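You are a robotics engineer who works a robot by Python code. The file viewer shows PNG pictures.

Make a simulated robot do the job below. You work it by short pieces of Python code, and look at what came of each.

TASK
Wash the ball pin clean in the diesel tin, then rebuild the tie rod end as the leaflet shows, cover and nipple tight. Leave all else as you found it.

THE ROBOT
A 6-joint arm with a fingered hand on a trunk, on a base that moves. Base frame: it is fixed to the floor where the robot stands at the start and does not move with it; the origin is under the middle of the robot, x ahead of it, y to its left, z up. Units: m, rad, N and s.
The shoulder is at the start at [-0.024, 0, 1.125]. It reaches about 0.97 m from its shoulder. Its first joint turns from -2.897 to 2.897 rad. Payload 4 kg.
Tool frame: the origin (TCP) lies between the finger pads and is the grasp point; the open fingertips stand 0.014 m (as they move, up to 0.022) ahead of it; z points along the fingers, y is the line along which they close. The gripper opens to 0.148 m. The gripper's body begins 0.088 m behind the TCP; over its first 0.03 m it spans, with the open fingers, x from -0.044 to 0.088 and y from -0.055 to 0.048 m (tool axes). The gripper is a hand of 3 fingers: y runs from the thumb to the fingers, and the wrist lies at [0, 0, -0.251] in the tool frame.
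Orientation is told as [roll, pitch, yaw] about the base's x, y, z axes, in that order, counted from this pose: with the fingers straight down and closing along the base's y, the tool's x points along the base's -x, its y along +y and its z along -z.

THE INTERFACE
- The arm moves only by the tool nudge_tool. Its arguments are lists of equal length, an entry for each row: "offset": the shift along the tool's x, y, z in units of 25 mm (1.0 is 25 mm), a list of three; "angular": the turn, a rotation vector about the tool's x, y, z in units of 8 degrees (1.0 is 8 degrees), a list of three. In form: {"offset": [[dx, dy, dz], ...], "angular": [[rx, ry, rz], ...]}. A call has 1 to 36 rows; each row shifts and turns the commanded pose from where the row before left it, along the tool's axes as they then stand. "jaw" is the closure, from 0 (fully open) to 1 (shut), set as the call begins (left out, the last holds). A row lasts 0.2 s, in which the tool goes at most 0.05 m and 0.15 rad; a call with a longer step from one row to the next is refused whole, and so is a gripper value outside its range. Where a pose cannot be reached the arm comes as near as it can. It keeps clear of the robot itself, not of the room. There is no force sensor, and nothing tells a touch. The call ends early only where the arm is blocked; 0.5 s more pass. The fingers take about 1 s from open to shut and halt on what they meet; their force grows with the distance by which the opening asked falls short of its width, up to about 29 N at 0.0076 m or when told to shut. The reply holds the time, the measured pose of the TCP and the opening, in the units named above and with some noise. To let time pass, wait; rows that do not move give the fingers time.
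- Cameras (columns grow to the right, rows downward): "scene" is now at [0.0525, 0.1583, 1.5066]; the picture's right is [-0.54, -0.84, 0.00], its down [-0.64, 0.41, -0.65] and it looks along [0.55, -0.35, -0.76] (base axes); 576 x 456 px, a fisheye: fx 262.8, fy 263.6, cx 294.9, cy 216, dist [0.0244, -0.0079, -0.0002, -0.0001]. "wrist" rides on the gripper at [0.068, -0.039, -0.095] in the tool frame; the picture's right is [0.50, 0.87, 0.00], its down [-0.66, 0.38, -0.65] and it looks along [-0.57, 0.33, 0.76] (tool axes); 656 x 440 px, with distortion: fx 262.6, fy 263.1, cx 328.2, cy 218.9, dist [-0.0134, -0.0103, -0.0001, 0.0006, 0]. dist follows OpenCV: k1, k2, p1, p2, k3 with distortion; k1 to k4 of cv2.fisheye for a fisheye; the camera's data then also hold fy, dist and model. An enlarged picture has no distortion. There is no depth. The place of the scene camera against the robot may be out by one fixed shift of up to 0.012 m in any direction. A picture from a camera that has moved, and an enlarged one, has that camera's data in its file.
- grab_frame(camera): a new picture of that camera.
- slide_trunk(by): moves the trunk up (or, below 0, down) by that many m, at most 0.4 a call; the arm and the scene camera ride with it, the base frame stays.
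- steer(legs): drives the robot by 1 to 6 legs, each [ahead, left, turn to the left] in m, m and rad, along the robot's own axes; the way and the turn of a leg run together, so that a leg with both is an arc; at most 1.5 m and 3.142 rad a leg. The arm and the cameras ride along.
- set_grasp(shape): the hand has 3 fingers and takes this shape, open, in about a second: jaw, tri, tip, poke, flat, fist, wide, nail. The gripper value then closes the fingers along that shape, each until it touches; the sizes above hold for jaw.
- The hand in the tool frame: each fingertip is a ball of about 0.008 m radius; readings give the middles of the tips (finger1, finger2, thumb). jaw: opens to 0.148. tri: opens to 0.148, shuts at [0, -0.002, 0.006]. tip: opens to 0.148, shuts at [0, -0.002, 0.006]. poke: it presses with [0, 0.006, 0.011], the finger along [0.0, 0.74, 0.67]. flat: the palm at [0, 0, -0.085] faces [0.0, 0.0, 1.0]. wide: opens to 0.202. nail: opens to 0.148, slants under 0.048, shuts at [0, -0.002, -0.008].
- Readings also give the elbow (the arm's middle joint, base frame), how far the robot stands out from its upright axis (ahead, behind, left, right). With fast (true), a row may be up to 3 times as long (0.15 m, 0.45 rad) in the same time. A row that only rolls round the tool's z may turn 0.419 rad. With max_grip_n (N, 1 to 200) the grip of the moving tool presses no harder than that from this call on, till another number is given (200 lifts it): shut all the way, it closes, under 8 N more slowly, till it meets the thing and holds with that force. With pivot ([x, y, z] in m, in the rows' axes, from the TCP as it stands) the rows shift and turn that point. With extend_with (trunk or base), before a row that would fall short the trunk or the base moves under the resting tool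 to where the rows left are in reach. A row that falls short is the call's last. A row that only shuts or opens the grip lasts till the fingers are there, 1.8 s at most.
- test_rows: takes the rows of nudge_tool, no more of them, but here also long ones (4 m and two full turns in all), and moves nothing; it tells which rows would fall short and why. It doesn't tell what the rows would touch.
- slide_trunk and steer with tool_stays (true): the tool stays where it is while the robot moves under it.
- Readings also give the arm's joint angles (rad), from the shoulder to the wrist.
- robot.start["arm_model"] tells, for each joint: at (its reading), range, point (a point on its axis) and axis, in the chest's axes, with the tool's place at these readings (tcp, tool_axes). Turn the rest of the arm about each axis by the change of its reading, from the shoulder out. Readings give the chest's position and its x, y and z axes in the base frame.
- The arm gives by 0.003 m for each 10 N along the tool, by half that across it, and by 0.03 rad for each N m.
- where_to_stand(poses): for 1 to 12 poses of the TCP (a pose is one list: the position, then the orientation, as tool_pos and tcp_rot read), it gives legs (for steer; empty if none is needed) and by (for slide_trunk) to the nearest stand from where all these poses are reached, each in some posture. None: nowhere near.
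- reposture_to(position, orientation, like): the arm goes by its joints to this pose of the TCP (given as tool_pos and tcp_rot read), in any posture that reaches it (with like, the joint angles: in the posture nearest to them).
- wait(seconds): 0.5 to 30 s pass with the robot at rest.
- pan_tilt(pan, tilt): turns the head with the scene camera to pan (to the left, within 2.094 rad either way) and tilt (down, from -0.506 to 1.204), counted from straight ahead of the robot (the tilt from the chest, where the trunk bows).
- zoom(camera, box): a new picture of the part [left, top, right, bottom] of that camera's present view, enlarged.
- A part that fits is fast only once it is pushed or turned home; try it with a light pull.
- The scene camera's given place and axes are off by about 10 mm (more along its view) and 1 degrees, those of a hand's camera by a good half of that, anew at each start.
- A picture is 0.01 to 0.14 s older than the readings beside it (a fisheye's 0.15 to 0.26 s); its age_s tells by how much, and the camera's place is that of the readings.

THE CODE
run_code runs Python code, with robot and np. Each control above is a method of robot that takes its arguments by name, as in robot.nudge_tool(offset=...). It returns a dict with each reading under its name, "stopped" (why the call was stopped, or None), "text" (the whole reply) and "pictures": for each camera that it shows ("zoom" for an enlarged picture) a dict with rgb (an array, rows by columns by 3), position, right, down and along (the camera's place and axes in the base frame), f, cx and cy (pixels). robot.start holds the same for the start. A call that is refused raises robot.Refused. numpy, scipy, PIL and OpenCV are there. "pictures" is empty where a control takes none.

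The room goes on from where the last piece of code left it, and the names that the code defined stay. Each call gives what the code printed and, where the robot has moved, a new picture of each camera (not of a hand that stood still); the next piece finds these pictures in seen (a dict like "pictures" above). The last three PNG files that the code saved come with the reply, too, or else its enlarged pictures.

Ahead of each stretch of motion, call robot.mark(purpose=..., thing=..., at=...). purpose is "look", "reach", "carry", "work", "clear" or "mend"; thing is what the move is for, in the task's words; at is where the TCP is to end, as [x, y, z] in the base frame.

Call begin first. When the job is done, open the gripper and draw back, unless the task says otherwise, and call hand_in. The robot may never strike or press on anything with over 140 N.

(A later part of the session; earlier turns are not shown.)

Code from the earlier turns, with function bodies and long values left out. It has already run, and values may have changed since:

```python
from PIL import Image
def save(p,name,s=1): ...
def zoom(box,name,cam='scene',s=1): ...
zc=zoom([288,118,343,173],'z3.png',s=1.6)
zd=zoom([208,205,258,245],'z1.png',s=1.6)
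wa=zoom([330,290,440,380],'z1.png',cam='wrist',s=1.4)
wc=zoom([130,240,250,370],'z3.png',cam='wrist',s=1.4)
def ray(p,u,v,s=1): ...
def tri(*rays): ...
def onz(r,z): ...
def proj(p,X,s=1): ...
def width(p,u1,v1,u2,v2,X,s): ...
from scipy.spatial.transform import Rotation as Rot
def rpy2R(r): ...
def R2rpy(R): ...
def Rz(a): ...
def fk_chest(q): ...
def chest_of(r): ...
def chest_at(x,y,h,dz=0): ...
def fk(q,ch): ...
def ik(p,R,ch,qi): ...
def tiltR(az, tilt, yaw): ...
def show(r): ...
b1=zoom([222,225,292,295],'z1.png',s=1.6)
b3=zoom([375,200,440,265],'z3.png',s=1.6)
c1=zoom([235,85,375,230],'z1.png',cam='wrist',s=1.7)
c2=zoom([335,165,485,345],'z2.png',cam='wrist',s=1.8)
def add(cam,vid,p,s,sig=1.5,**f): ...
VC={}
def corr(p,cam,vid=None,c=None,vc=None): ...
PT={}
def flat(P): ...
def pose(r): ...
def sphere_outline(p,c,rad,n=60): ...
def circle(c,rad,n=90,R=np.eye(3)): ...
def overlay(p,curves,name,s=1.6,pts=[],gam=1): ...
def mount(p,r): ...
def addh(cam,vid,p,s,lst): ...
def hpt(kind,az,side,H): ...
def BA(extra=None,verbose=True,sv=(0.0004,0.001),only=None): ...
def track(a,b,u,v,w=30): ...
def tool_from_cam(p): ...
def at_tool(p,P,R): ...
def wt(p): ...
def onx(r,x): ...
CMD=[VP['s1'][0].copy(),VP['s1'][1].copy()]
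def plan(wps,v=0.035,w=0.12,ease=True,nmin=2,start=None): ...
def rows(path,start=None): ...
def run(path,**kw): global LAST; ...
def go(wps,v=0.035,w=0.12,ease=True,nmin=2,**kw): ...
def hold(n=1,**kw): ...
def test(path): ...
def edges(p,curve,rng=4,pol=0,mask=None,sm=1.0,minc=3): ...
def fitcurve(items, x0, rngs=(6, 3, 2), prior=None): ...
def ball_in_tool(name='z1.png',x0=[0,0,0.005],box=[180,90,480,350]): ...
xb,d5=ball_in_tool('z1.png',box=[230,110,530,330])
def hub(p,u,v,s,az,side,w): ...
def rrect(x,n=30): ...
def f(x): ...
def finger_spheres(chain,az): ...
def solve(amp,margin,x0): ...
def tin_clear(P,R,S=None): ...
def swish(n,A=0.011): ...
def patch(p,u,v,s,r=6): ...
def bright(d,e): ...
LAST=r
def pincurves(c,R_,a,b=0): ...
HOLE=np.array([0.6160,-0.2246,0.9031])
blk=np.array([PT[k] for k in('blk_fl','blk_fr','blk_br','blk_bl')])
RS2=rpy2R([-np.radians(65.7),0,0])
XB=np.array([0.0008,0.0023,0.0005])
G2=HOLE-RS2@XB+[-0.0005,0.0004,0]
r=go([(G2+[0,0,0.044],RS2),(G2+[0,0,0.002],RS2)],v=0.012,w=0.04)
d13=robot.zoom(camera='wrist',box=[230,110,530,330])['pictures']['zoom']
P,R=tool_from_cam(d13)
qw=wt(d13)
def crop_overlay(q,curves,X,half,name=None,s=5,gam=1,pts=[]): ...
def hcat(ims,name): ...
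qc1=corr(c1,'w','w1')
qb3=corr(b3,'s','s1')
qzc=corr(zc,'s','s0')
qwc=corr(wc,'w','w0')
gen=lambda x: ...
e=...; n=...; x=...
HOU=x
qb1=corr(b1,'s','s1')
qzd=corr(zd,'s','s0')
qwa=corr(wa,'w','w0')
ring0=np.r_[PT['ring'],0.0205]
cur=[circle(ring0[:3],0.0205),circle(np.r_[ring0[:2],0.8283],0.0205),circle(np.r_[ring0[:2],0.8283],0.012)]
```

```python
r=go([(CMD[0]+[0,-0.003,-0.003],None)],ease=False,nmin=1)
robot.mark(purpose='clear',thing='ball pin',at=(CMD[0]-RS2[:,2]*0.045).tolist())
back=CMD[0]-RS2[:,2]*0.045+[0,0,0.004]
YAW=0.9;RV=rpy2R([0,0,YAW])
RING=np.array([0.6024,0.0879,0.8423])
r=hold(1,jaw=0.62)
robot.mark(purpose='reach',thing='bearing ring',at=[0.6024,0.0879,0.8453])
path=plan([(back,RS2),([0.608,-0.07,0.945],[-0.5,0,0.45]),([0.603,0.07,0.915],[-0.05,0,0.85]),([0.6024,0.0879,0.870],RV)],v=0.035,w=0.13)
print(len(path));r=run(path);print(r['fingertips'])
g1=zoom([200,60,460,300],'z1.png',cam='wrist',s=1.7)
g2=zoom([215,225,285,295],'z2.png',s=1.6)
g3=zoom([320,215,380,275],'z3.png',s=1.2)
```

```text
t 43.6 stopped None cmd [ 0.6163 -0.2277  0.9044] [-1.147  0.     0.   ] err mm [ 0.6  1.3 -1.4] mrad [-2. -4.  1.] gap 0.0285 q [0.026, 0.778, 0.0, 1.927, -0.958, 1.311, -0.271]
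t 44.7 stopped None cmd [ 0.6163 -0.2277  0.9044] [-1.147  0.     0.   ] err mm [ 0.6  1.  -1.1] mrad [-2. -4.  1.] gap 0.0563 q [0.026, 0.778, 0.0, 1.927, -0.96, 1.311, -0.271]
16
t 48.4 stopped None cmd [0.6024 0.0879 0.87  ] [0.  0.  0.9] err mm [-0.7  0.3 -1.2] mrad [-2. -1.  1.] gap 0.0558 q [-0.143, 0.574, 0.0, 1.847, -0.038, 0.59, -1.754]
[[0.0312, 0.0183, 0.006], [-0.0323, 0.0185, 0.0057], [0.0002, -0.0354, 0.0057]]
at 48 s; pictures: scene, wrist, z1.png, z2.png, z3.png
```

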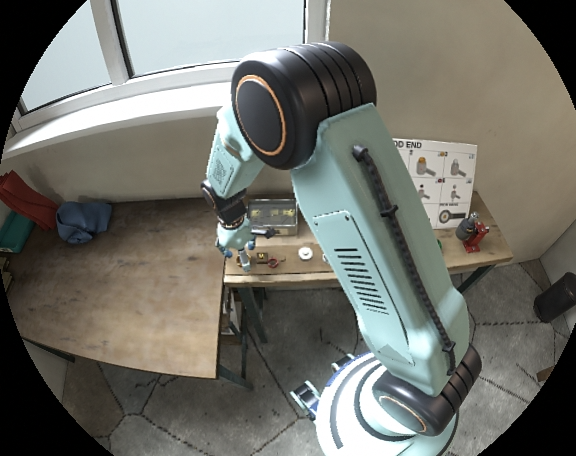

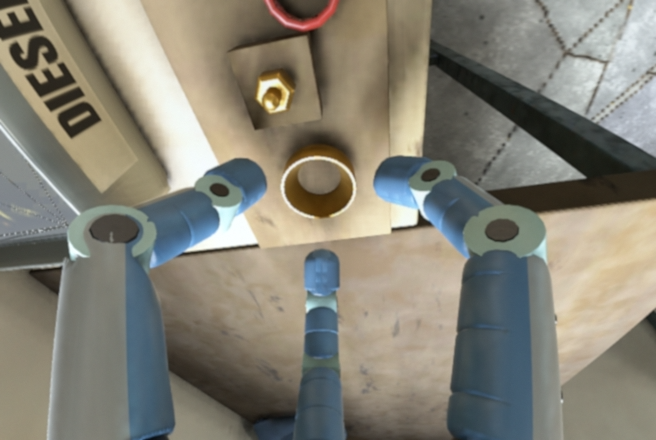

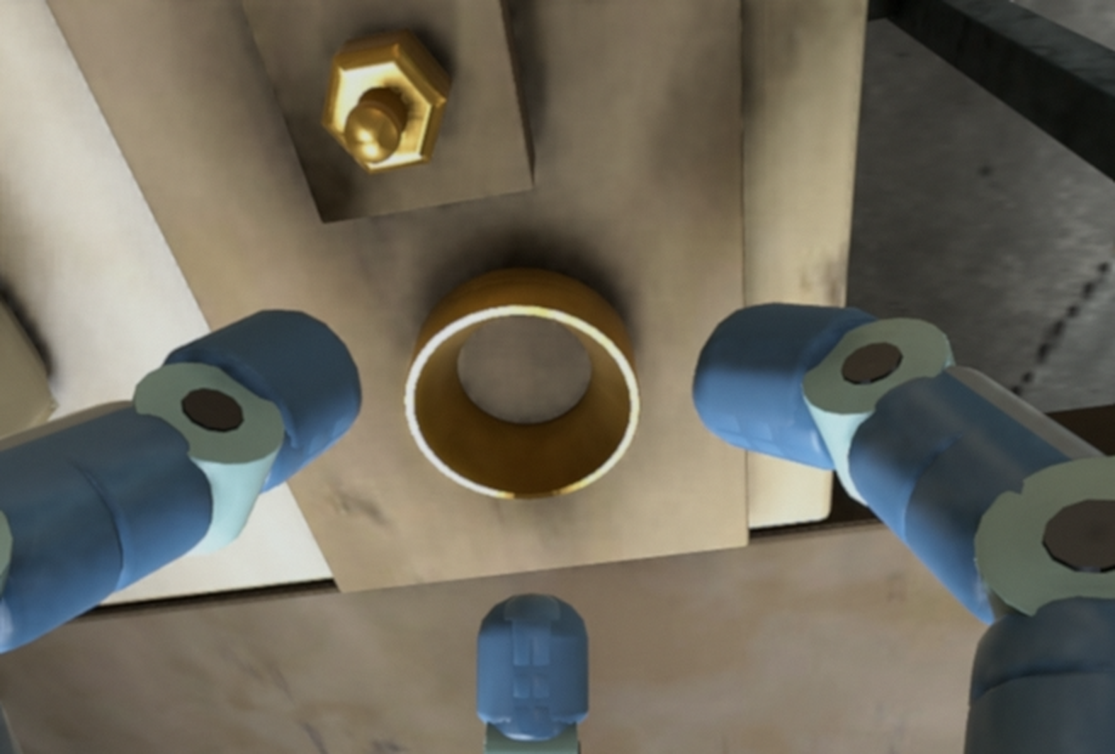

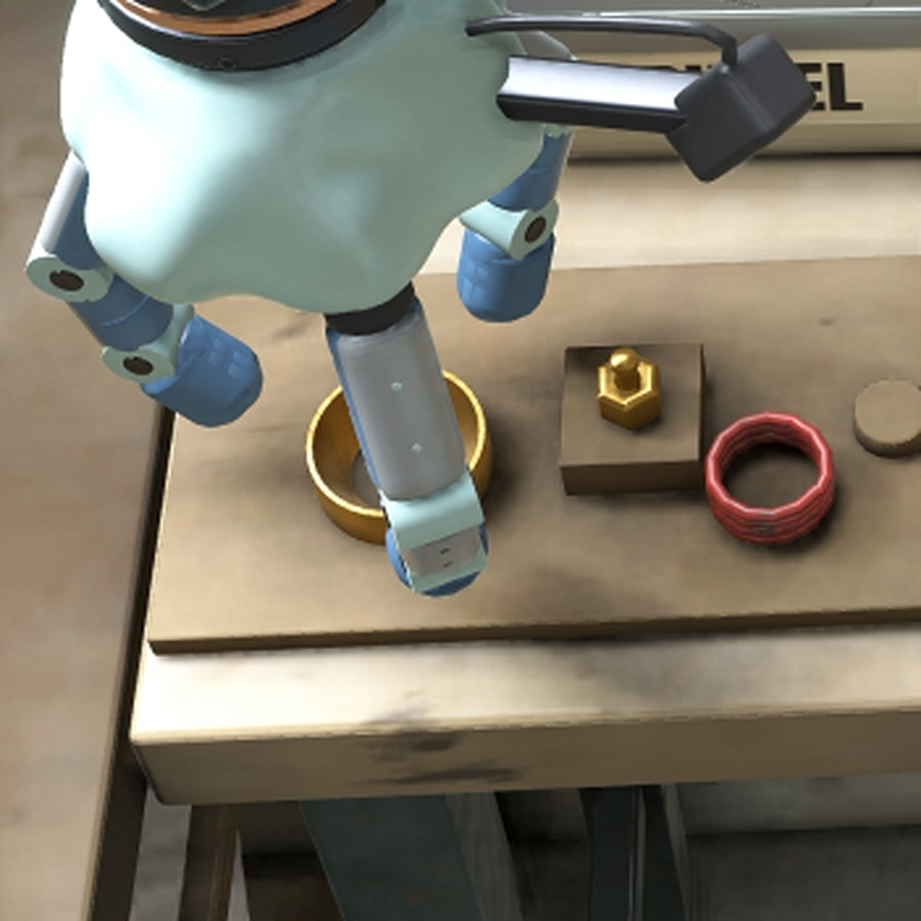

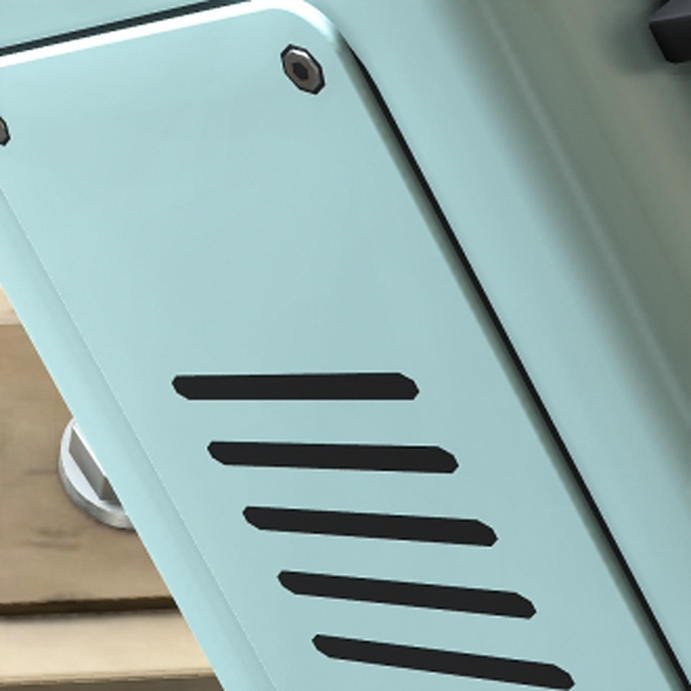

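```python
g1b=robot.zoom(camera='wrist',box=[20,0,400,260])['pictures']['zoom']
add('w','w4',g1,1.7,sig=2,nb_bl=(322,222),nb_fl=(533,189),board_bl=(341,592),board_fl=(748,544),nip_top=(370,136),hubD=(212,410))
add('s','s4',g2,1.6,board_fl=(149,641),nb_fl=(560,466),nb_fr=(701,461),nb_bl=(565,346),nb_br=(702,343),nip_top=(624,361),spr=(769,464),hubD=(535,231))
add('w','w4',seen['wrist'],1,sig=0.8,nb_br=(228.5,52),nb_fr=(307,35.5),lab_tl=(101,193),lab_bl=(138,161))
BA(flat,sv=(0.001,0.0015),only=['ball','board_fl','nip_top','nb_fl','bolt_f']);print(VC['w4'],VC['s4'])
q1=corr(g1,'w','w4');q2=corr(g2,'s','s4');qb1=corr(b1,'s','s1');qzd=corr(zd,'s','s0')
x,n,e=fitcurve([(q1,lambda x:circle(x[:3],x[3]),-1,None),(q1,lambda x:circle(x[:3],x[4]),1,None),(qb1,lambda x:circle(x[:3],x[3]),-1,None),(qb1,lambda x:circle(x[:3],x[4]),1,None),(qzd,lambda x:circle(x[:3],x[4]),1,None)],[0.6024,0.0879,0.8423,0.0203,0.0188],rngs=(4,2,2));print(x,n,e)
RINGF=x
hcat([crop_overlay(q1,gen(x)+[circle(np.r_[x[:2],PT['board_fl'][2]],x[3])],x[:3],100,s=3.5),crop_overlay(qb1,gen(x),x[:3],80,s=4)],'z1.png')
def w2t(p,vid):
    # tool pose implied by the fitted wrist camera pose
    q=corr(p,'w',vid);t=wt(p);Rq=np.stack([q['right'],q['down'],q['along']],1);Rt=np.stack([t['right'],t['down'],t['along']],1)
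    R=Rq@Rt.T;return q['position']-R@t['position'],R
P,R=w2t(g1,'w4');print(P,R2rpy(R),'ring-tool',x[:3]-P, 'tip centre',R@np.mean(LAST['fingertips'],0))
```

```text
outlier w0 lab_bl [-3.706  3.283]
  hand w1 tip 270 [23.7902 14.1091]
  hand s1 tip 30 [-4.3518 -6.5946]
rms 0.5709057021435862
{'s': array([-0.0063,  0.0091,  0.0218,  0.001 ,  0.0058, -0.0002]), 'w': array([ 0.0039, -0.0064,  0.0002, -0.0141, -0.0003,  0.0017])} 
 {'s': array([0.0025, 0.0021, 0.0015, 0.0028, 0.0033, 0.0017]), 'w': array([0.0004, 0.0006, 0.0008, 0.0019, 0.0019, 0.0019])} {'hd': array([ 0.0786,  0.009 , -0.0167]), 'hm': array([ 0.0667,  0.0099, -0.0488])}
board_fl [0.5608 0.1406 0.8283] [0.9 0.9 1. ]
nip_top [0.6113 0.0348 0.8599] [0.8 0.7 1. ]
nb_fl [0.5948 0.0498 0.8423] [0.8 0.7 1.1]
ball [ 0.6161 -0.2247  0.9031] [0.6 0.5 0.9]
bolt_f [ 0.623  -0.4187  0.9426] [0.7 0.6 1. ]
[ 0.0005 -0.0002  0.0006  0.0002  0.0005 -0.0009] [-0.     -0.0001  0.0001  0.      0.     -0.0003]
[0.603  0.0881 0.8426 0.0204 0.0189] [83, 85, 90, 90, 90] 0.2851675424863147
[0.6014 0.0876 0.8688] [-0.0033  0.0015  0.9025] ring-tool [ 0.0016  0.0005 -0.0262] tip centre [-0.0002  0.0005 -0.0058]
at 48 s; pictures: z1.png
```

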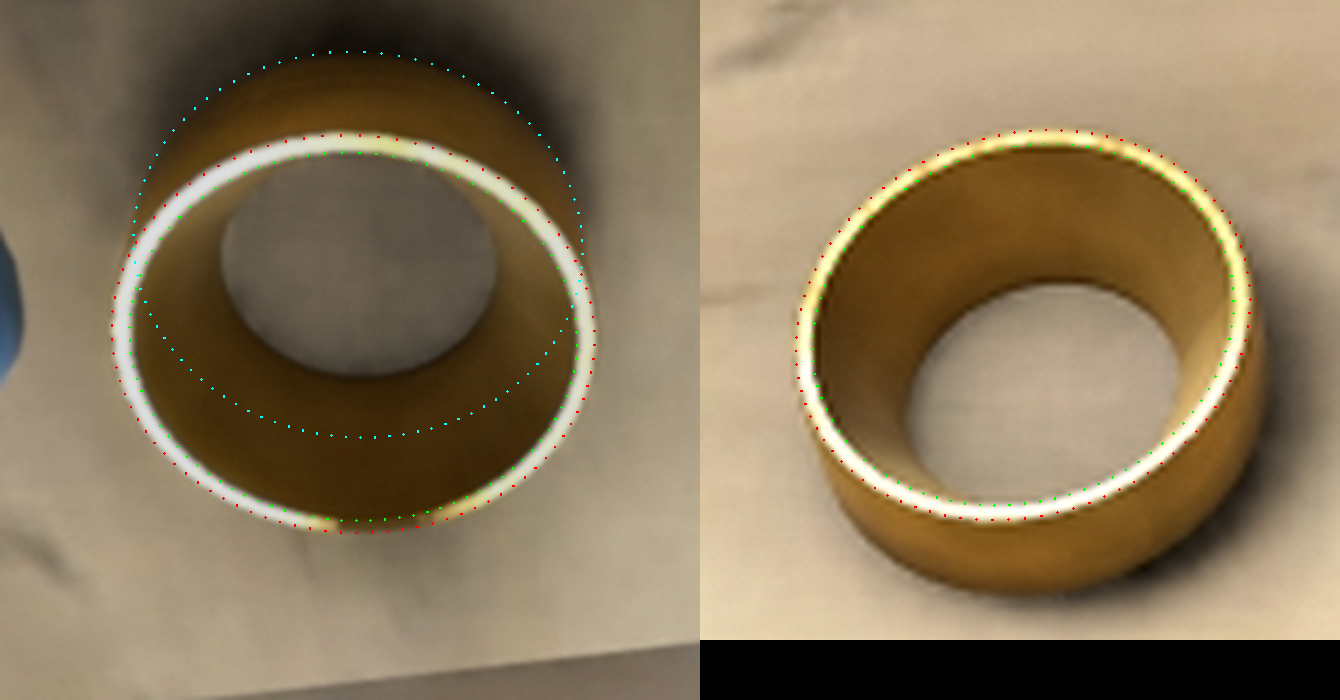

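```python
def upR(): return CMD[1].T   # world axes in the tool frame (columns)
def ring_in_tool(x0,name='z1.png',box=[220,110,430,300]):
    p=robot.zoom(camera='wrist',box=box)['pictures']['zoom'];q=wt(p)
    def cs(x,s): return circle(x[:3],0.01965+s*x[3],R=Rot.from_rotvec([x[4],x[5],0]).as_matrix())
    x,n,e=fitcurve([(q,lambda x:cs(x,1),-1,None),(q,lambda x:cs(x,-1),1,None)],list(x0)+[0.0008,0,0],rngs=(12,6,3,2),prior=lambda x:x[4:]/0.02)
    overlay(q,[cs(x,1),cs(x,-1)],name,s=1.6);print('ring top in tool',x,n,round(e,2),'world offset',CMD[1]@x[:3]);return x,p
r=go([([0.6035,0.0879,0.8458],RV)],v=0.012)
x,p=ring_in_tool([0,0,0.003]);print(r['fingertips'])
```

```text
t 49.6 stopped None cmd [0.6035 0.0879 0.8458] [0.  0.  0.9] err mm [ 0.2  1.3 -0.8] mrad [-2. -1.  2.] gap 0.0558 q [-0.14, 0.628, 0.0, 1.833, -0.038, 0.55, -1.754]
ring top in tool [-0.0004  0.001   0.0028  0.0007 -0.0023 -0.0038] [90, 90] 0.11 world offset [-0.0005  0.0009 -0.0028]
[[0.0312, 0.0183, 0.006], [-0.0323, 0.0185, 0.0057], [0.0002, -0.0354, 0.0057]]
at 50 s; pictures: scene, wrist, z1.png
```

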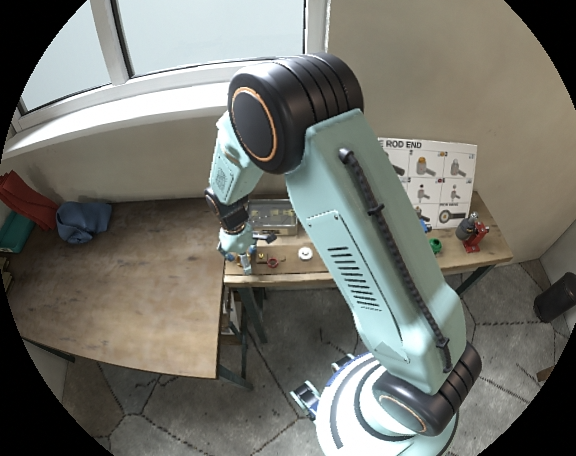

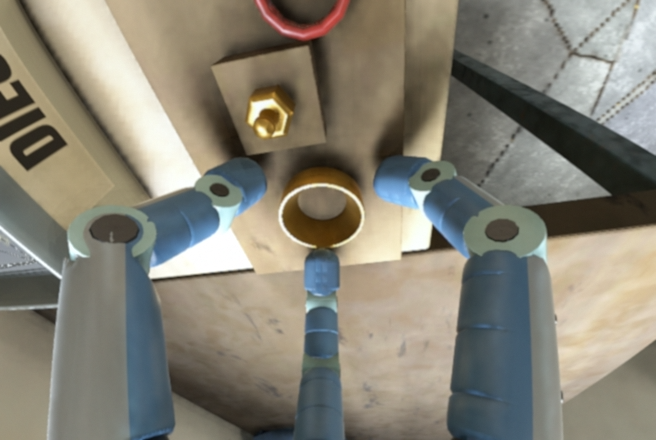

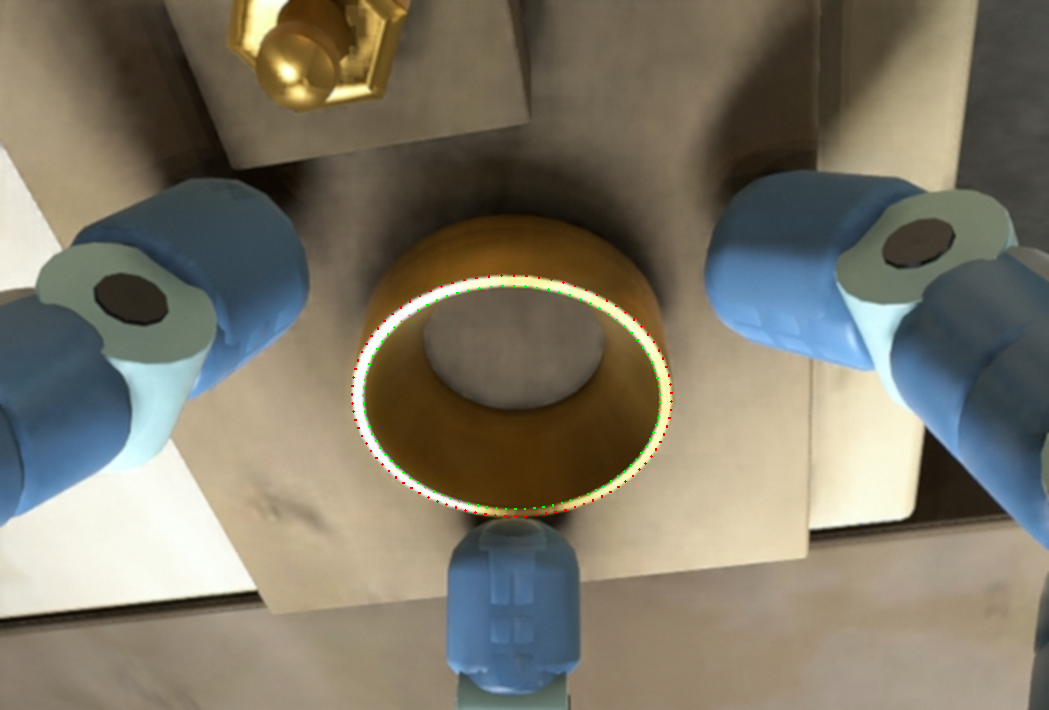

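```python
r=hold(1,jaw=1.0,max_grip_n=7);print(r['fingertips'])
x,p=ring_in_tool([0,0,0.003])
```

```text
t 51.0 stopped None cmd [0.6035 0.0879 0.8458] [0.  0.  0.9] err mm [ 0.2  1.4 -0.7] mrad [-2. -1.  2.] gap 0.0361 q [-0.14, 0.628, 0.0, 1.834, -0.038, 0.548, -1.754]
[[0.023, 0.013, 0.0064], [-0.0227, 0.0133, 0.0063], [0.0, -0.0261, 0.0061]]
ring top in tool [ 0.0001  0.0005  0.0022  0.0007 -0.     -0.0046] [78, 90] 0.11 world offset [-0.0005  0.0002 -0.0022]
at 51 s; pictures: scene, wrist, z1.png
```

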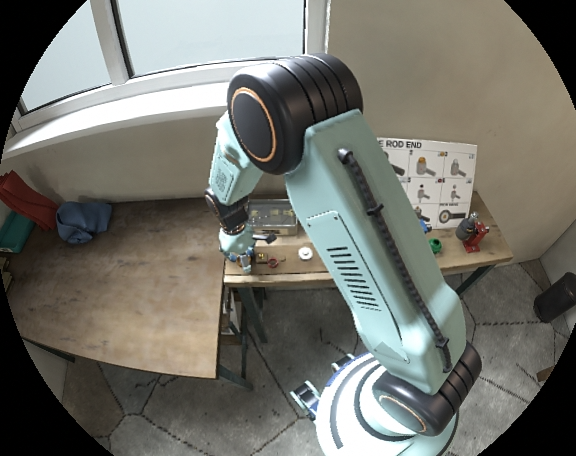

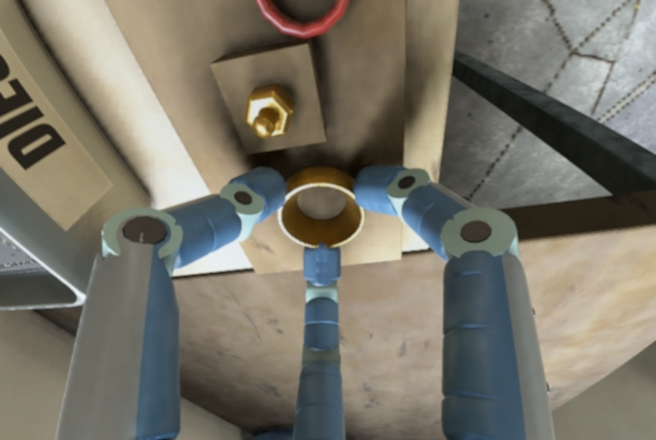

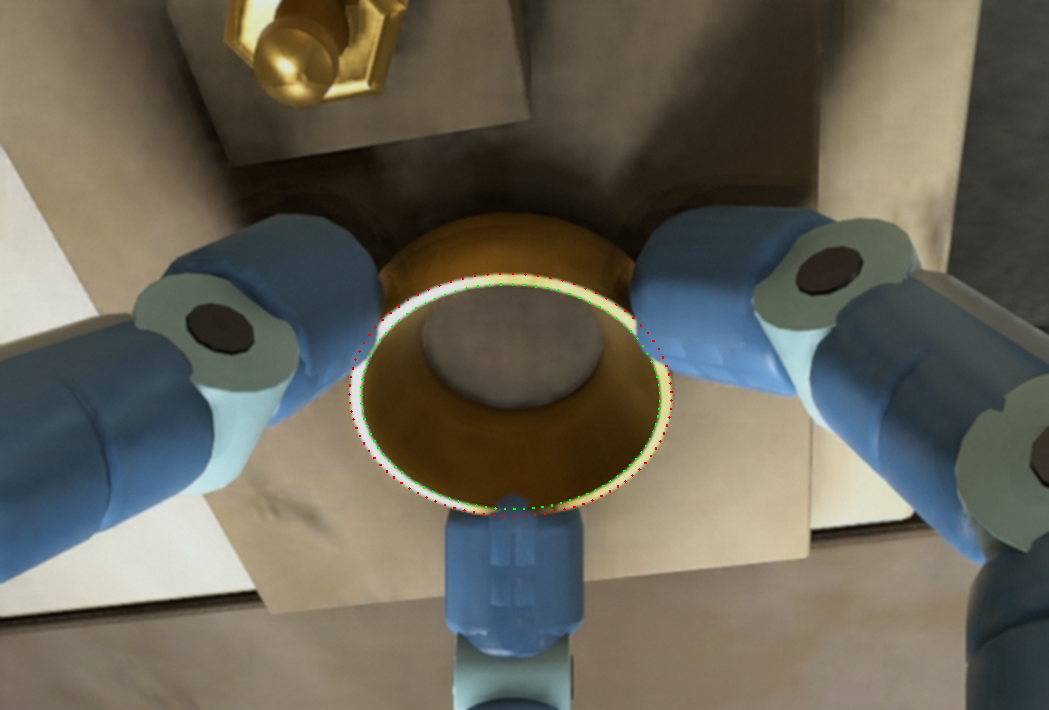

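```python
HC=np.array([0.6356,-0.3508,0.9566])
robot.mark(purpose='carry',thing='bearing ring',at=[HC[0],HC[1],0.971])
path=plan([([0.6035,0.085,0.885],RV),([0.612,-0.06,0.97],RV),([0.63,-0.29,1.005],RV),([HC[0],HC[1],0.983],RV)],v=0.035)
r=run(path);print(r['fingertips'])
x,h1=ring_in_tool([0,0,0.0025],box=[220,90,430,280])
h2=zoom([372,190,432,250],'z2.png',s=1.7)
h3=zoom([322,215,382,275],'z3.png',s=1.2)
```

```text
t 54.8 stopped None cmd [ 0.6356 -0.3508  0.983 ] [0.  0.  0.9] err mm [ 1.8  0.7 -1.1] mrad [ 0. -3.  3.] gap 0.0373 q [0.862, 0.291, 0.0, 2.011, 0.15, 0.756, -2.896]
[[0.023, 0.013, 0.0064], [-0.0217, 0.014, 0.0059], [0.0, -0.0261, 0.0061]]
ring top in tool [ 0.0002  0.0002  0.0016  0.0008 -0.0153 -0.0181] [78, 88] 0.12 world offset [-0.0003 -0.     -0.0016]
at 55 s; pictures: scene, wrist, z1.png, z2.png, z3.png
```

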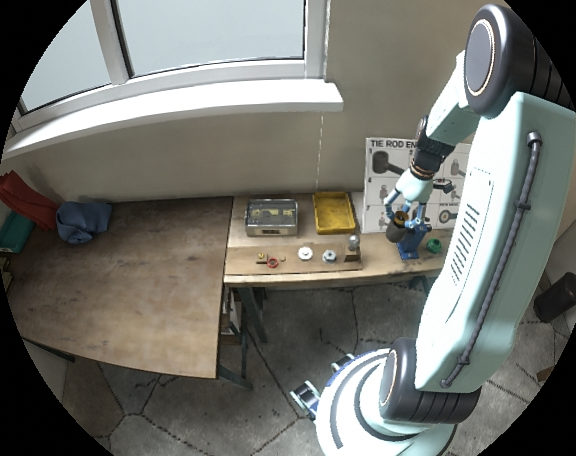

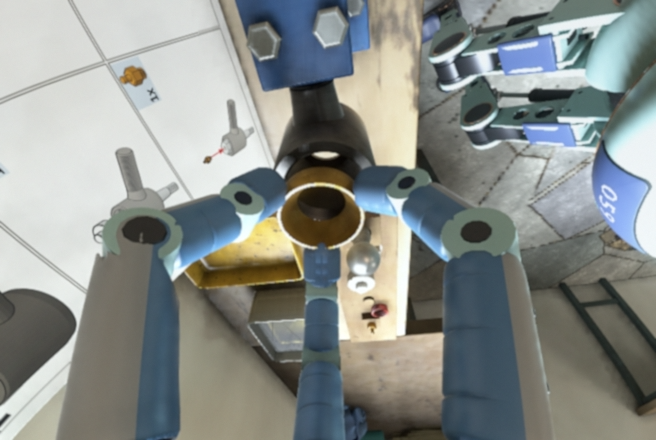

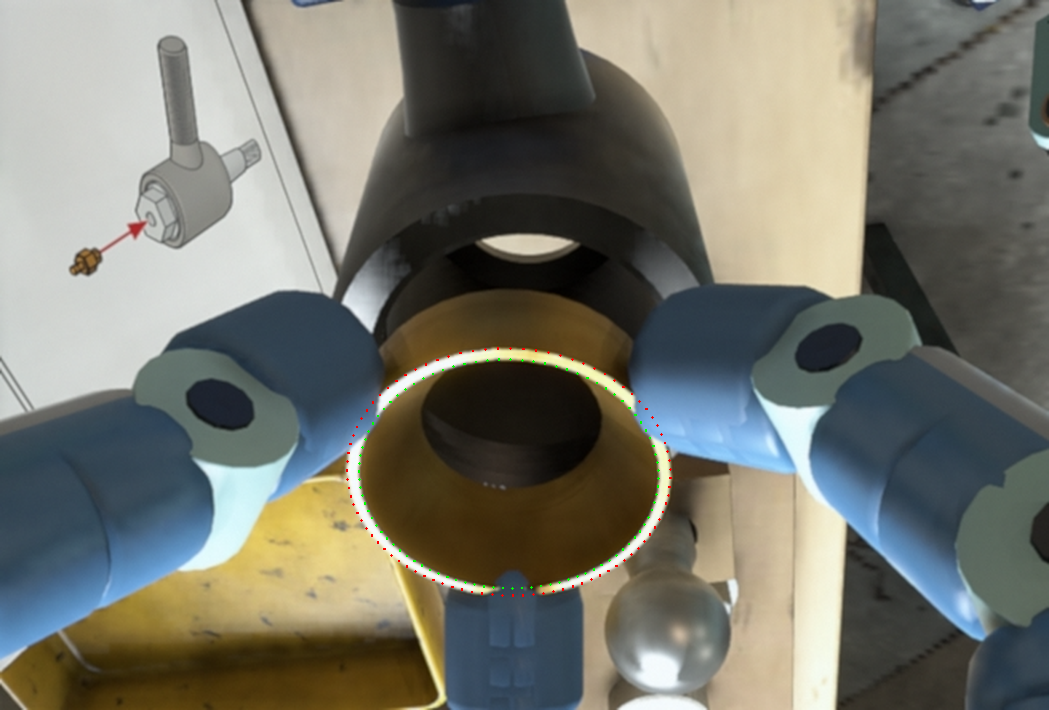

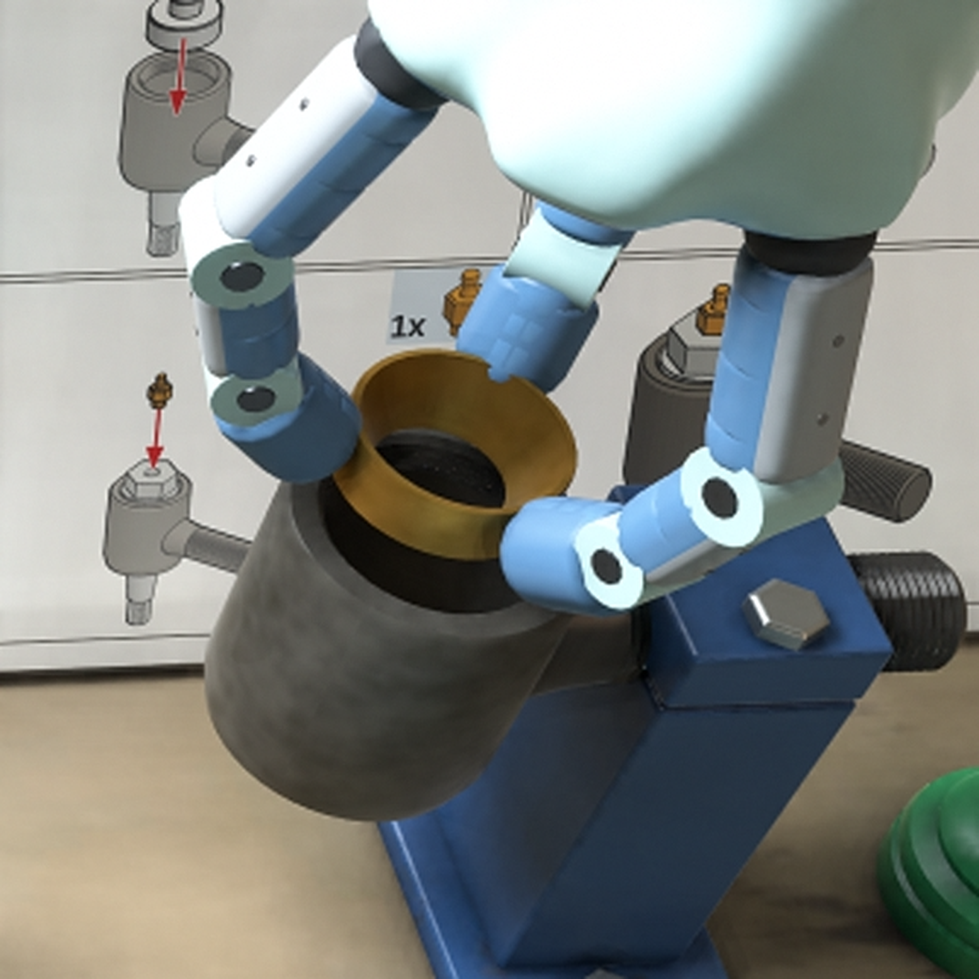

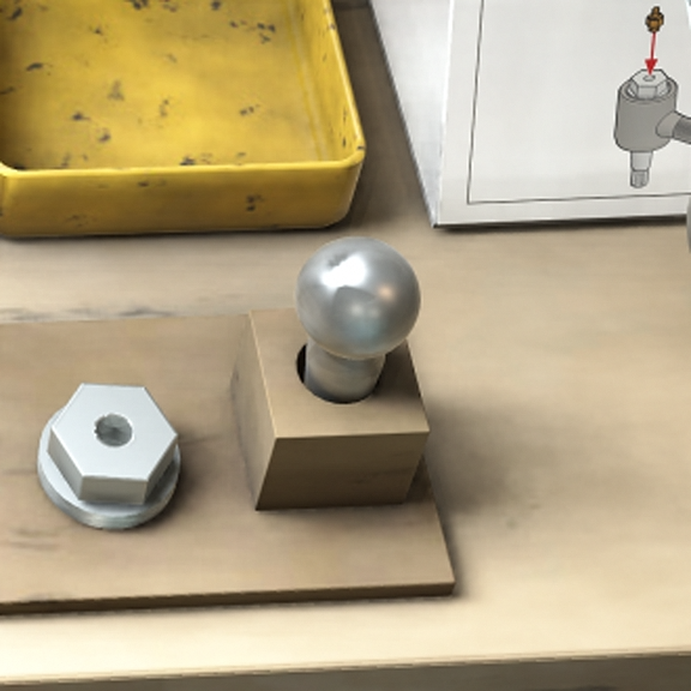

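```python
qc1=corr(c1,'w','w1');qb3=corr(b3,'s','s1');qzc=corr(zc,'s','s0');qwc=corr(wc,'w','w0')
HOU,n,e=fitcurve([(qc1,lambda x:circle(x[:3],x[3]),-1,None),(qc1,lambda x:circle(x[:3],x[4]),1,None),(qb3,lambda x:circle(x[:3],x[4]),0,None),(qzc,lambda x:circle(x[:3],x[4]),0,None),(qwc,lambda x:circle(x[:3],x[4]),1,None)],HOU,rngs=(3,2));print(HOU,n,e)
HC=HOU[:3].copy()
def shifted(q,d):
    p=dict(q);p['position']=q['position']+d;return p
def arc(c,rad,az,half,n=50):
    t=az+np.linspace(-half,half,n);return np.array(c)+rad*np.stack([np.cos(t),np.sin(t),0*t],1)
def azto(q,c): v=q['position']-c;return np.arctan2(v[1],v[0])
def sil(q,c,rad,z0,z1,side,n=25):
    v=q['position'][:2]-c[:2];D=np.linalg.norm(v);a=np.arctan2(v[1],v[0])+side*np.arccos(rad/D)
    return np.stack([np.full(n,c[0]+rad*np.cos(a)),np.full(n,c[1]+rad*np.sin(a)),np.linspace(z0,z1,n)],1)
def reg(q,half=0.95,rngs=(14,7,3,2),off=0):
    az=azto(q,HC)+off;u=HC-q['position'];u/=np.linalg.norm(u)
    x,n,e=fitcurve([(q,lambda x:arc(HC+x,HOU[4],az,half),0,None)],np.zeros(3),rngs=rngs,prior=lambda x:np.r_[x@u/0.0001,x/0.01])
    print('reg',(x*1000).round(2),n,round(e,2));return shifted(q,-x)
# housing outer radius from the first scene picture
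x,n,e=fitcurve([(qb3,lambda x:sil(qb3,HC,x[0],0.91,0.95,-1),0,None),(qzc,lambda x:sil(qzc,HC,x[0],0.91,0.95,-1),0,None),(qzc,lambda x:sil(qzc,HC,x[0],0.905,0.925,1),0,None)],[0.029]);print(x,n,e);HR=x[0]
qs=reg(corr(h2,'s'),rngs=(6,3,2));qw=reg(corr(h1,'w'))
def fit_ring(qw,qs):
    P,R=tool_from_cam(qw)
    def cs(x,s): return circle(x[:3],0.01965+s*x[3],R=Rot.from_rotvec([x[4],x[5],0]).as_matrix())
    x0=np.r_[CMD[0]-[0,0,0.002],0.0008,0,0]
    x,n,e=fitcurve([(qw,lambda x:cs(x,1),-1,None),(qw,lambda x:cs(x,-1),1,None)],x0,rngs=(16,8,3,2),prior=lambda x:x[4:]/0.02);print('wrist only',((x[:3]-HC)*1000).round(2),x[3:])
    far=lambda x:arc(np.zeros(3),0.0202,azto(qs,HC)+np.pi,1.7)@Rot.from_rotvec([x[4],x[5],0]).as_matrix().T+x[:3]
    x,n,e=fitcurve([(qw,lambda x:cs(x,1),-1,None),(qw,lambda x:cs(x,-1),1,None),(qs,far,1,None)],x,rngs=(4,2),prior=lambda x:x[4:]/0.02);print('both',((x[:3]-HC)*1000).round(2),x[3:],n,e)
    Rr=Rot.from_rotvec([x[4],x[5],0]).as_matrix();bot=x[:3]-Rr[:,2]*0.0142
    print('bottom - mouth mm',((bot-HC)*1000).round(2))
    cur=[cs(x,0.8),circle(HC,HOU[4]),circle(bot,0.0202,R=Rr),sil(qs,HC,HR,0.91,0.955,-1),sil(qw,HC,HR,0.91,0.955,1),sil(qw,HC,HR,0.91,0.955,-1)]
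    hcat([crop_overlay(qw,cur,HC,170,s=2.2),crop_overlay(qs,cur[:4],HC,120,s=3.1)],'z1.png');return x,bot
x,bot=fit_ring(qw,qs)
```

```text
[ 0.6353 -0.3508  0.9565  0.0276  0.0223] [90, 90, 81, 85, 66] 0.18819949555786447
[0.0289] [24, 25, 23] 0.21061738791889986
reg [-0.55  0.07 -0.48] [50] 0.28
reg [-0.29  0.05 -0.  ] [36] 0.28
wrist only [ 2.52  0.01 23.22] [ 0.0008  0.0243 -0.0021]
both [ 2.54  0.09 23.14] [ 0.0008  0.026  -0.0025] [77, 88, 20] 0.1480920309913792
bottom - mouth mm [2.57 0.46 8.94]
at 55 s; pictures: z1.png
```

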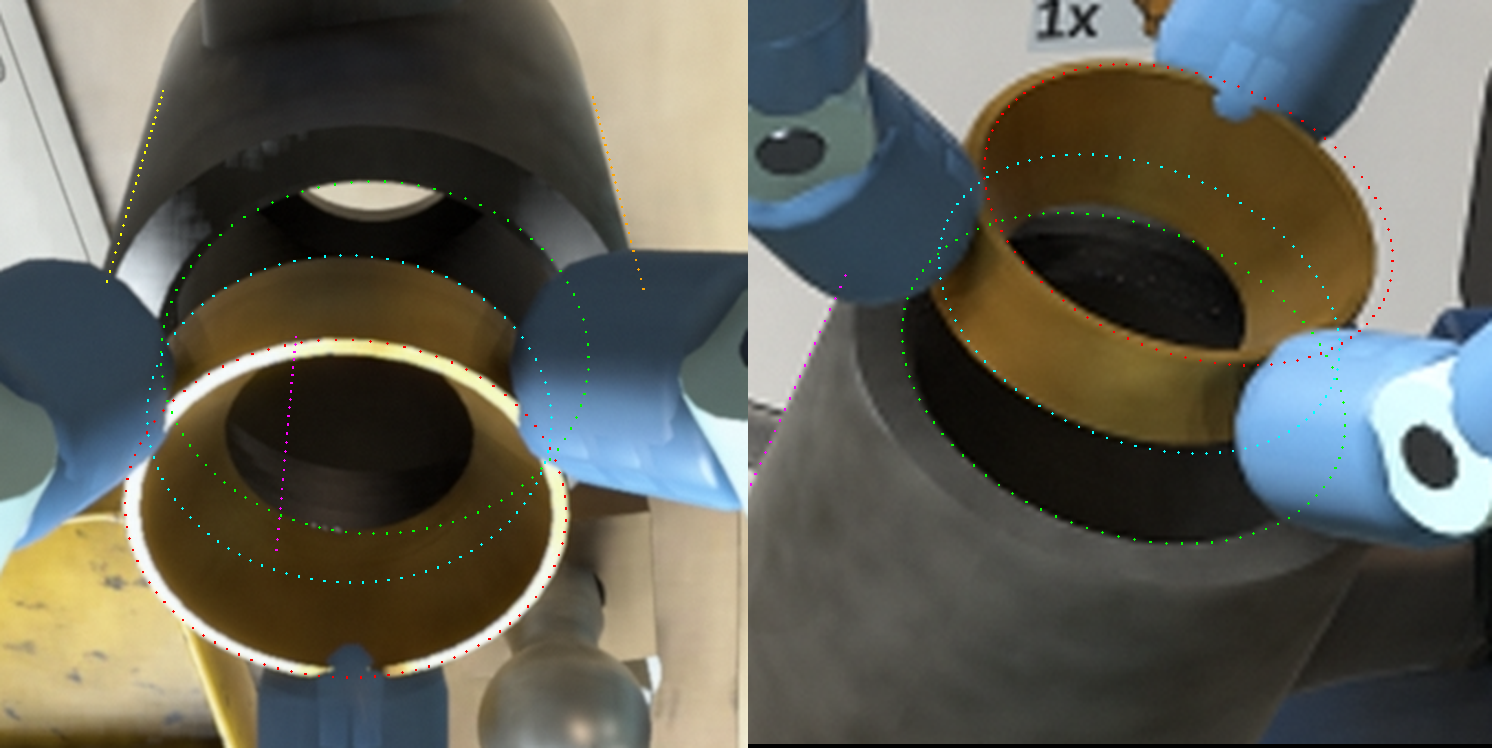

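```python
def regw(q,rngs=(14,7,3,2),half=0.95):
    az=azto(q,HC);u=HC-q['position'];u/=np.linalg.norm(u)
    items=[(q,lambda x:arc(HC+x,HOU[4],az,half),0,None),(q,lambda x:sil(q,HC+x,HR,0.915+x[2],0.948+x[2],1),0,None),(q,lambda x:sil(q,HC+x,HR,0.915+x[2],0.948+x[2],-1),0,None)]
    x,n,e=fitcurve(items,np.zeros(3),rngs=rngs,prior=lambda x:x/0.003)
    print('regw',(x*1000).round(2),'along',round(x@u*1000,2),n,round(e,2));return shifted(q,-x)
def bearing(q,curves,c0,rngs=(10,5,3,2)):
    u=c0-q['position'];u/=np.linalg.norm(u)
    x,n,e=fitcurve([(q,g,pol,None) for g,pol in curves],c0,rngs=rngs,prior=lambda x:np.r_[(x-c0)@u/0.00005,(x-c0)/0.02])
    d=x-q['position'];return (q['position'],d/np.linalg.norm(d)),n,round(e,2)
def fit_ring(qw,qs):
    def cs(x,s): return circle(x[:3],0.01965+s*x[3],R=Rot.from_rotvec([x[4],x[5],0]).as_matrix())
    x0=np.r_[CMD[0]-[0,0,0.002],0.0008,0,0]
    x,n,e=fitcurve([(qw,lambda x:cs(x,1),-1,None),(qw,lambda x:cs(x,-1),1,None)],x0,rngs=(20,10,5,2),prior=lambda x:x[4:]/0.02);print('wrist only',((x[:3]-HC)*1000).round(2),x[3:],n,e)
    Rr=Rot.from_rotvec([x[4],x[5],0]).as_matrix();d=x[:3]-qw['position'];rw=(qw['position'],d/np.linalg.norm(d));az=azto(qs,HC)
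    rs,n,e=bearing(qs,[(lambda c:arc(np.zeros(3),0.0202,az+np.pi-0.9,0.6,25)@Rr.T+c,0),(lambda c:arc(np.zeros(3),0.0202,az+np.pi+0.9,0.6,25)@Rr.T+c,0),(lambda c:arc([0,0,-0.0142],0.0202,az,0.7,30)@Rr.T+c,0)],x[:3])
    c,res=tri(rw,rs);print('crossed',((c-HC)*1000).round(2),np.round(res,5),n,e)
    bot=c-Rr[:,2]*0.0142;print('bottom - mouth mm',((bot-HC)*1000).round(2))
    cur=[circle(c,0.0202,R=Rr),circle(HC,HOU[4]),circle(bot,0.0202,R=Rr),sil(qs,HC,HR,0.91,0.955,-1),sil(qw,HC,HR,0.91,0.955,1),sil(qw,HC,HR,0.91,0.955,-1)]
    hcat([crop_overlay(qw,cur[:3]+cur[4:],HC,170,s=2.2),crop_overlay(qs,cur[:4],HC,120,s=3.1)],'z1.png');return c,bot,Rr
qw=regw(corr(h1,'w'))
c,bot,Rr=fit_ring(qw,qs)
print(pose(LAST)[0]-HC)
```

```text
regw [ 0.33 -0.6   1.  ] along -1.13 [35, 23, 24] 0.11
wrist only [ 1.9   0.67 22.22] [ 0.0008  0.0243 -0.0021] [77, 88] 0.12401810971290106
crossed [ 2.75  1.04 22.73] [0.0011 0.0011] [25, 25, 30] 0.58
bottom - mouth mm [2.78 1.39 8.53]
[0.0021 0.0007 0.0254]
at 55 s; pictures: z1.png
```

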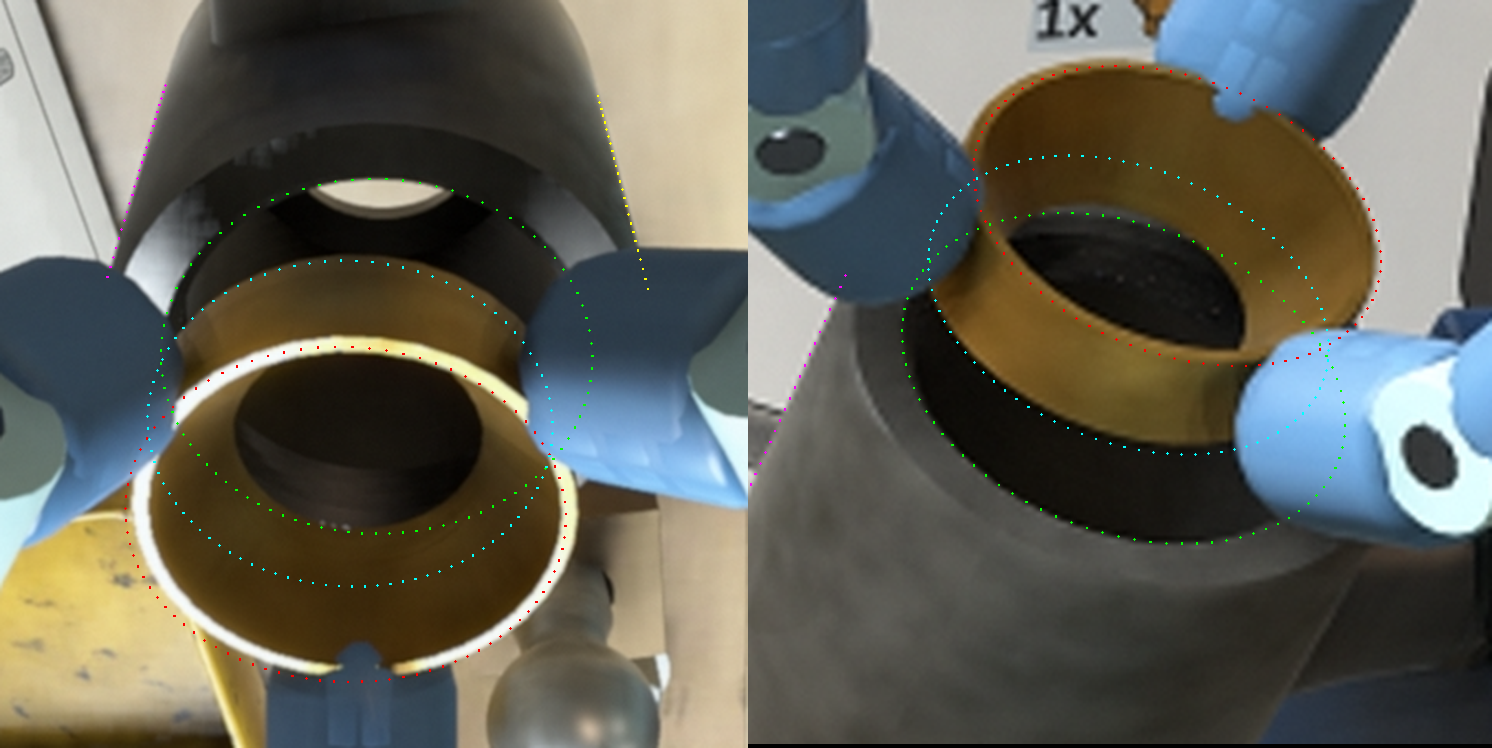

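```python
def settle(t=0.5):
    global LAST
    LAST=robot.wait(seconds=t);P,R=pose(LAST);print('settled err mm',((P-CMD[0])*1000).round(1),'gap',LAST['finger_gap'])
def both(wbox=[220,90,430,280],sbox=[372,190,432,250]):
    return robot.zoom(camera='wrist',box=wbox)['pictures']['zoom'],robot.zoom(camera='scene',box=sbox)['pictures']['zoom']
settle()
h1b,h2b=both()
print(track(h2,h2b,497/1.7,372/1.7),track(h2,h2b,788/1.7,610/1.7),track(h1,h1b,90/1.6,262/1.6))
qs=reg(corr(h2b,'s'),rngs=(6,3,2));qw=regw(corr(h1b,'w'))
c,bot,Rr=fit_ring(qw,qs)
```

```text
settled err mm [ 1.9  1.  -1.2] gap 0.0375
[6.0775 2.1086] [ 0.0759 -0.0773] [1.6292 1.267 ]
reg [-0.5   0.09 -0.45] [50] 0.34
regw [ 0.15 -0.09  0.97] along -0.83 [37, 23, 24] 0.1
wrist only [ 2.23  0.45 22.14] [ 0.0008  0.022  -0.0021] [78, 88] 0.11904034834460872
crossed [ 2.31 -0.2  23.14] [0.0003 0.0003] [25, 25, 30] 0.62
bottom - mouth mm [2.34 0.11 8.95]
at 55 s; pictures: scene, wrist, z1.png
```

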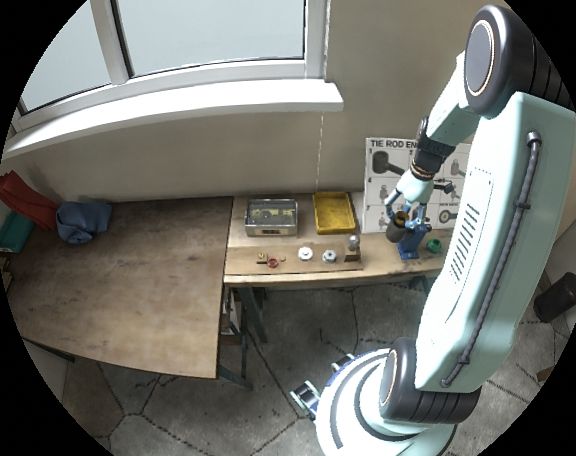

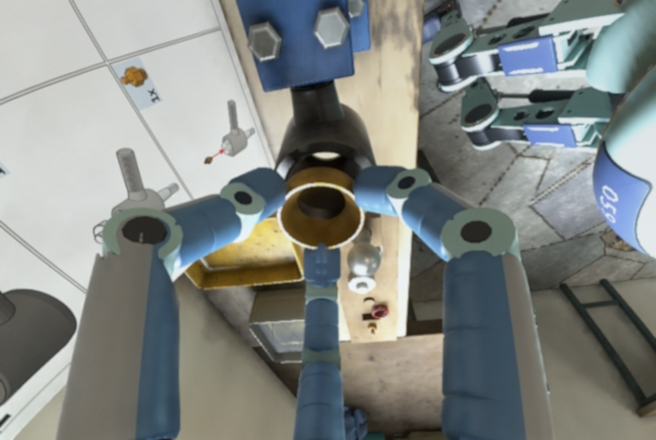

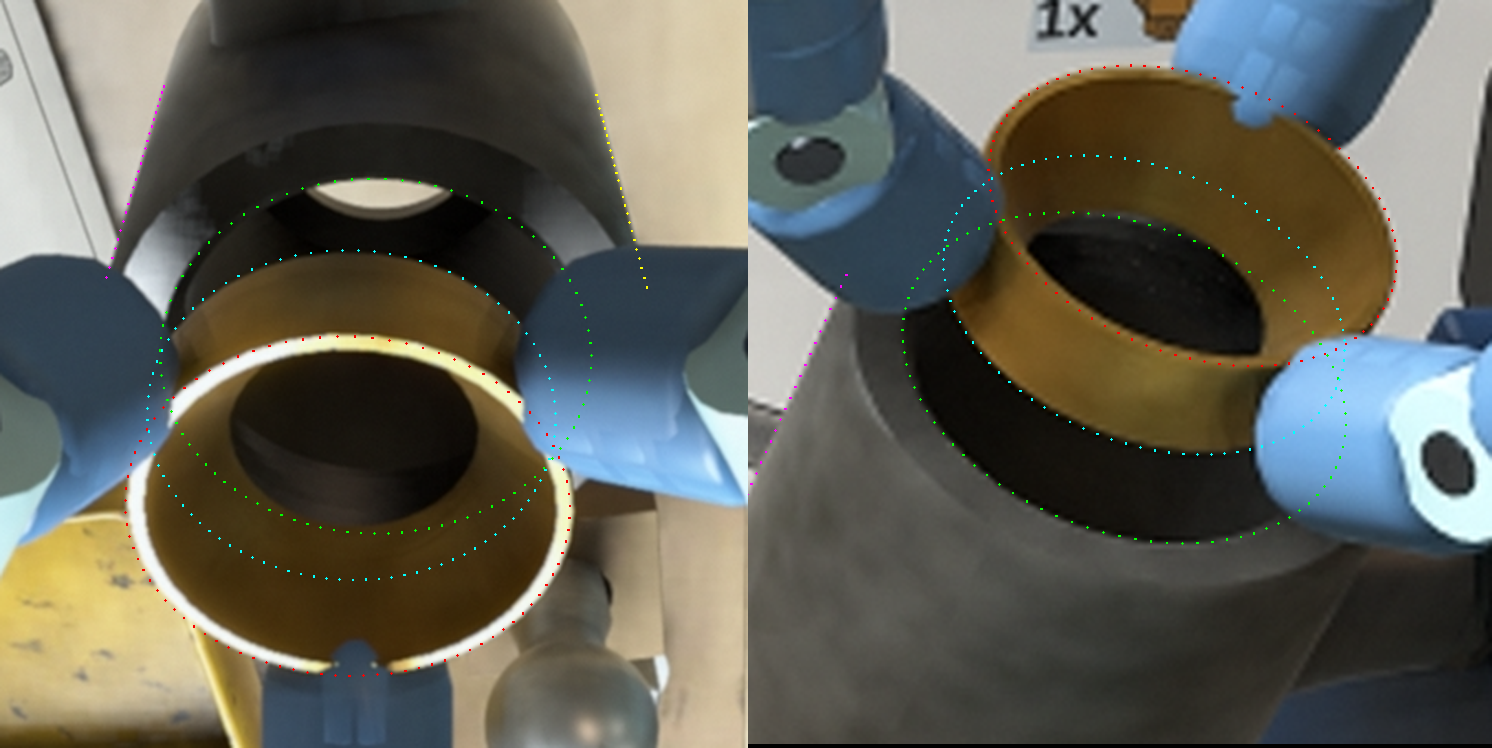

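```python
def about(c,Rw,d):
    # new tool pose: turned by Rw about world point c (as commanded), then shifted by d
    return c+Rw@(CMD[0]-c)+np.array(d),Rw@CMD[1]
def gos(wps,v=0.01,w=0.05,nz=2,**kw):
    path=plan(wps,v,w,ease=kw.pop('ease',False),nmin=kw.pop('nmin',1));return run(path+[path[-1]]*nz,**kw)
Pn,Rn=about(CMD[0]-[0,0,0.016],Rot.from_rotvec([-0.02,0.002,0]).as_matrix(),[-0.0021,-0.0003,-0.0065])
r=gos([(Pn,Rn)],v=0.005)
h1b,h2b=both()
qs=reg(corr(h2b,'s'),rngs=(6,3,2),half=0.8);qw=regw(corr(h1b,'w'),half=0.7)
c,bot,Rr=fit_ring(qw,qs)
```

```text
t 56.2 stopped None cmd [ 0.6335 -0.3508  0.9765] [-0.011  0.017  0.9  ] err mm [ 1.1  0.2 -1.6] mrad [-2. -2. -1.] gap 0.0371 q [0.85, 0.293, 0.0, 2.032, 0.12, 0.726, -2.862]
reg [-0.39  0.18 -0.42] [49] 0.19
regw [ 2.03 -0.72  1.55] along -1.46 [27, 22, 18] 0.07
wrist only [-0.93  0.32 15.95] [ 0.0008 -0.0134  0.0026] [78, 88] 0.1251291041915933
crossed [-0.88 -0.38 17.  ] [0.0003 0.0003] [25, 21, 30] 0.5
bottom - mouth mm [-0.92 -0.57  2.8 ]
at 56 s; pictures: scene, wrist, z1.png
```

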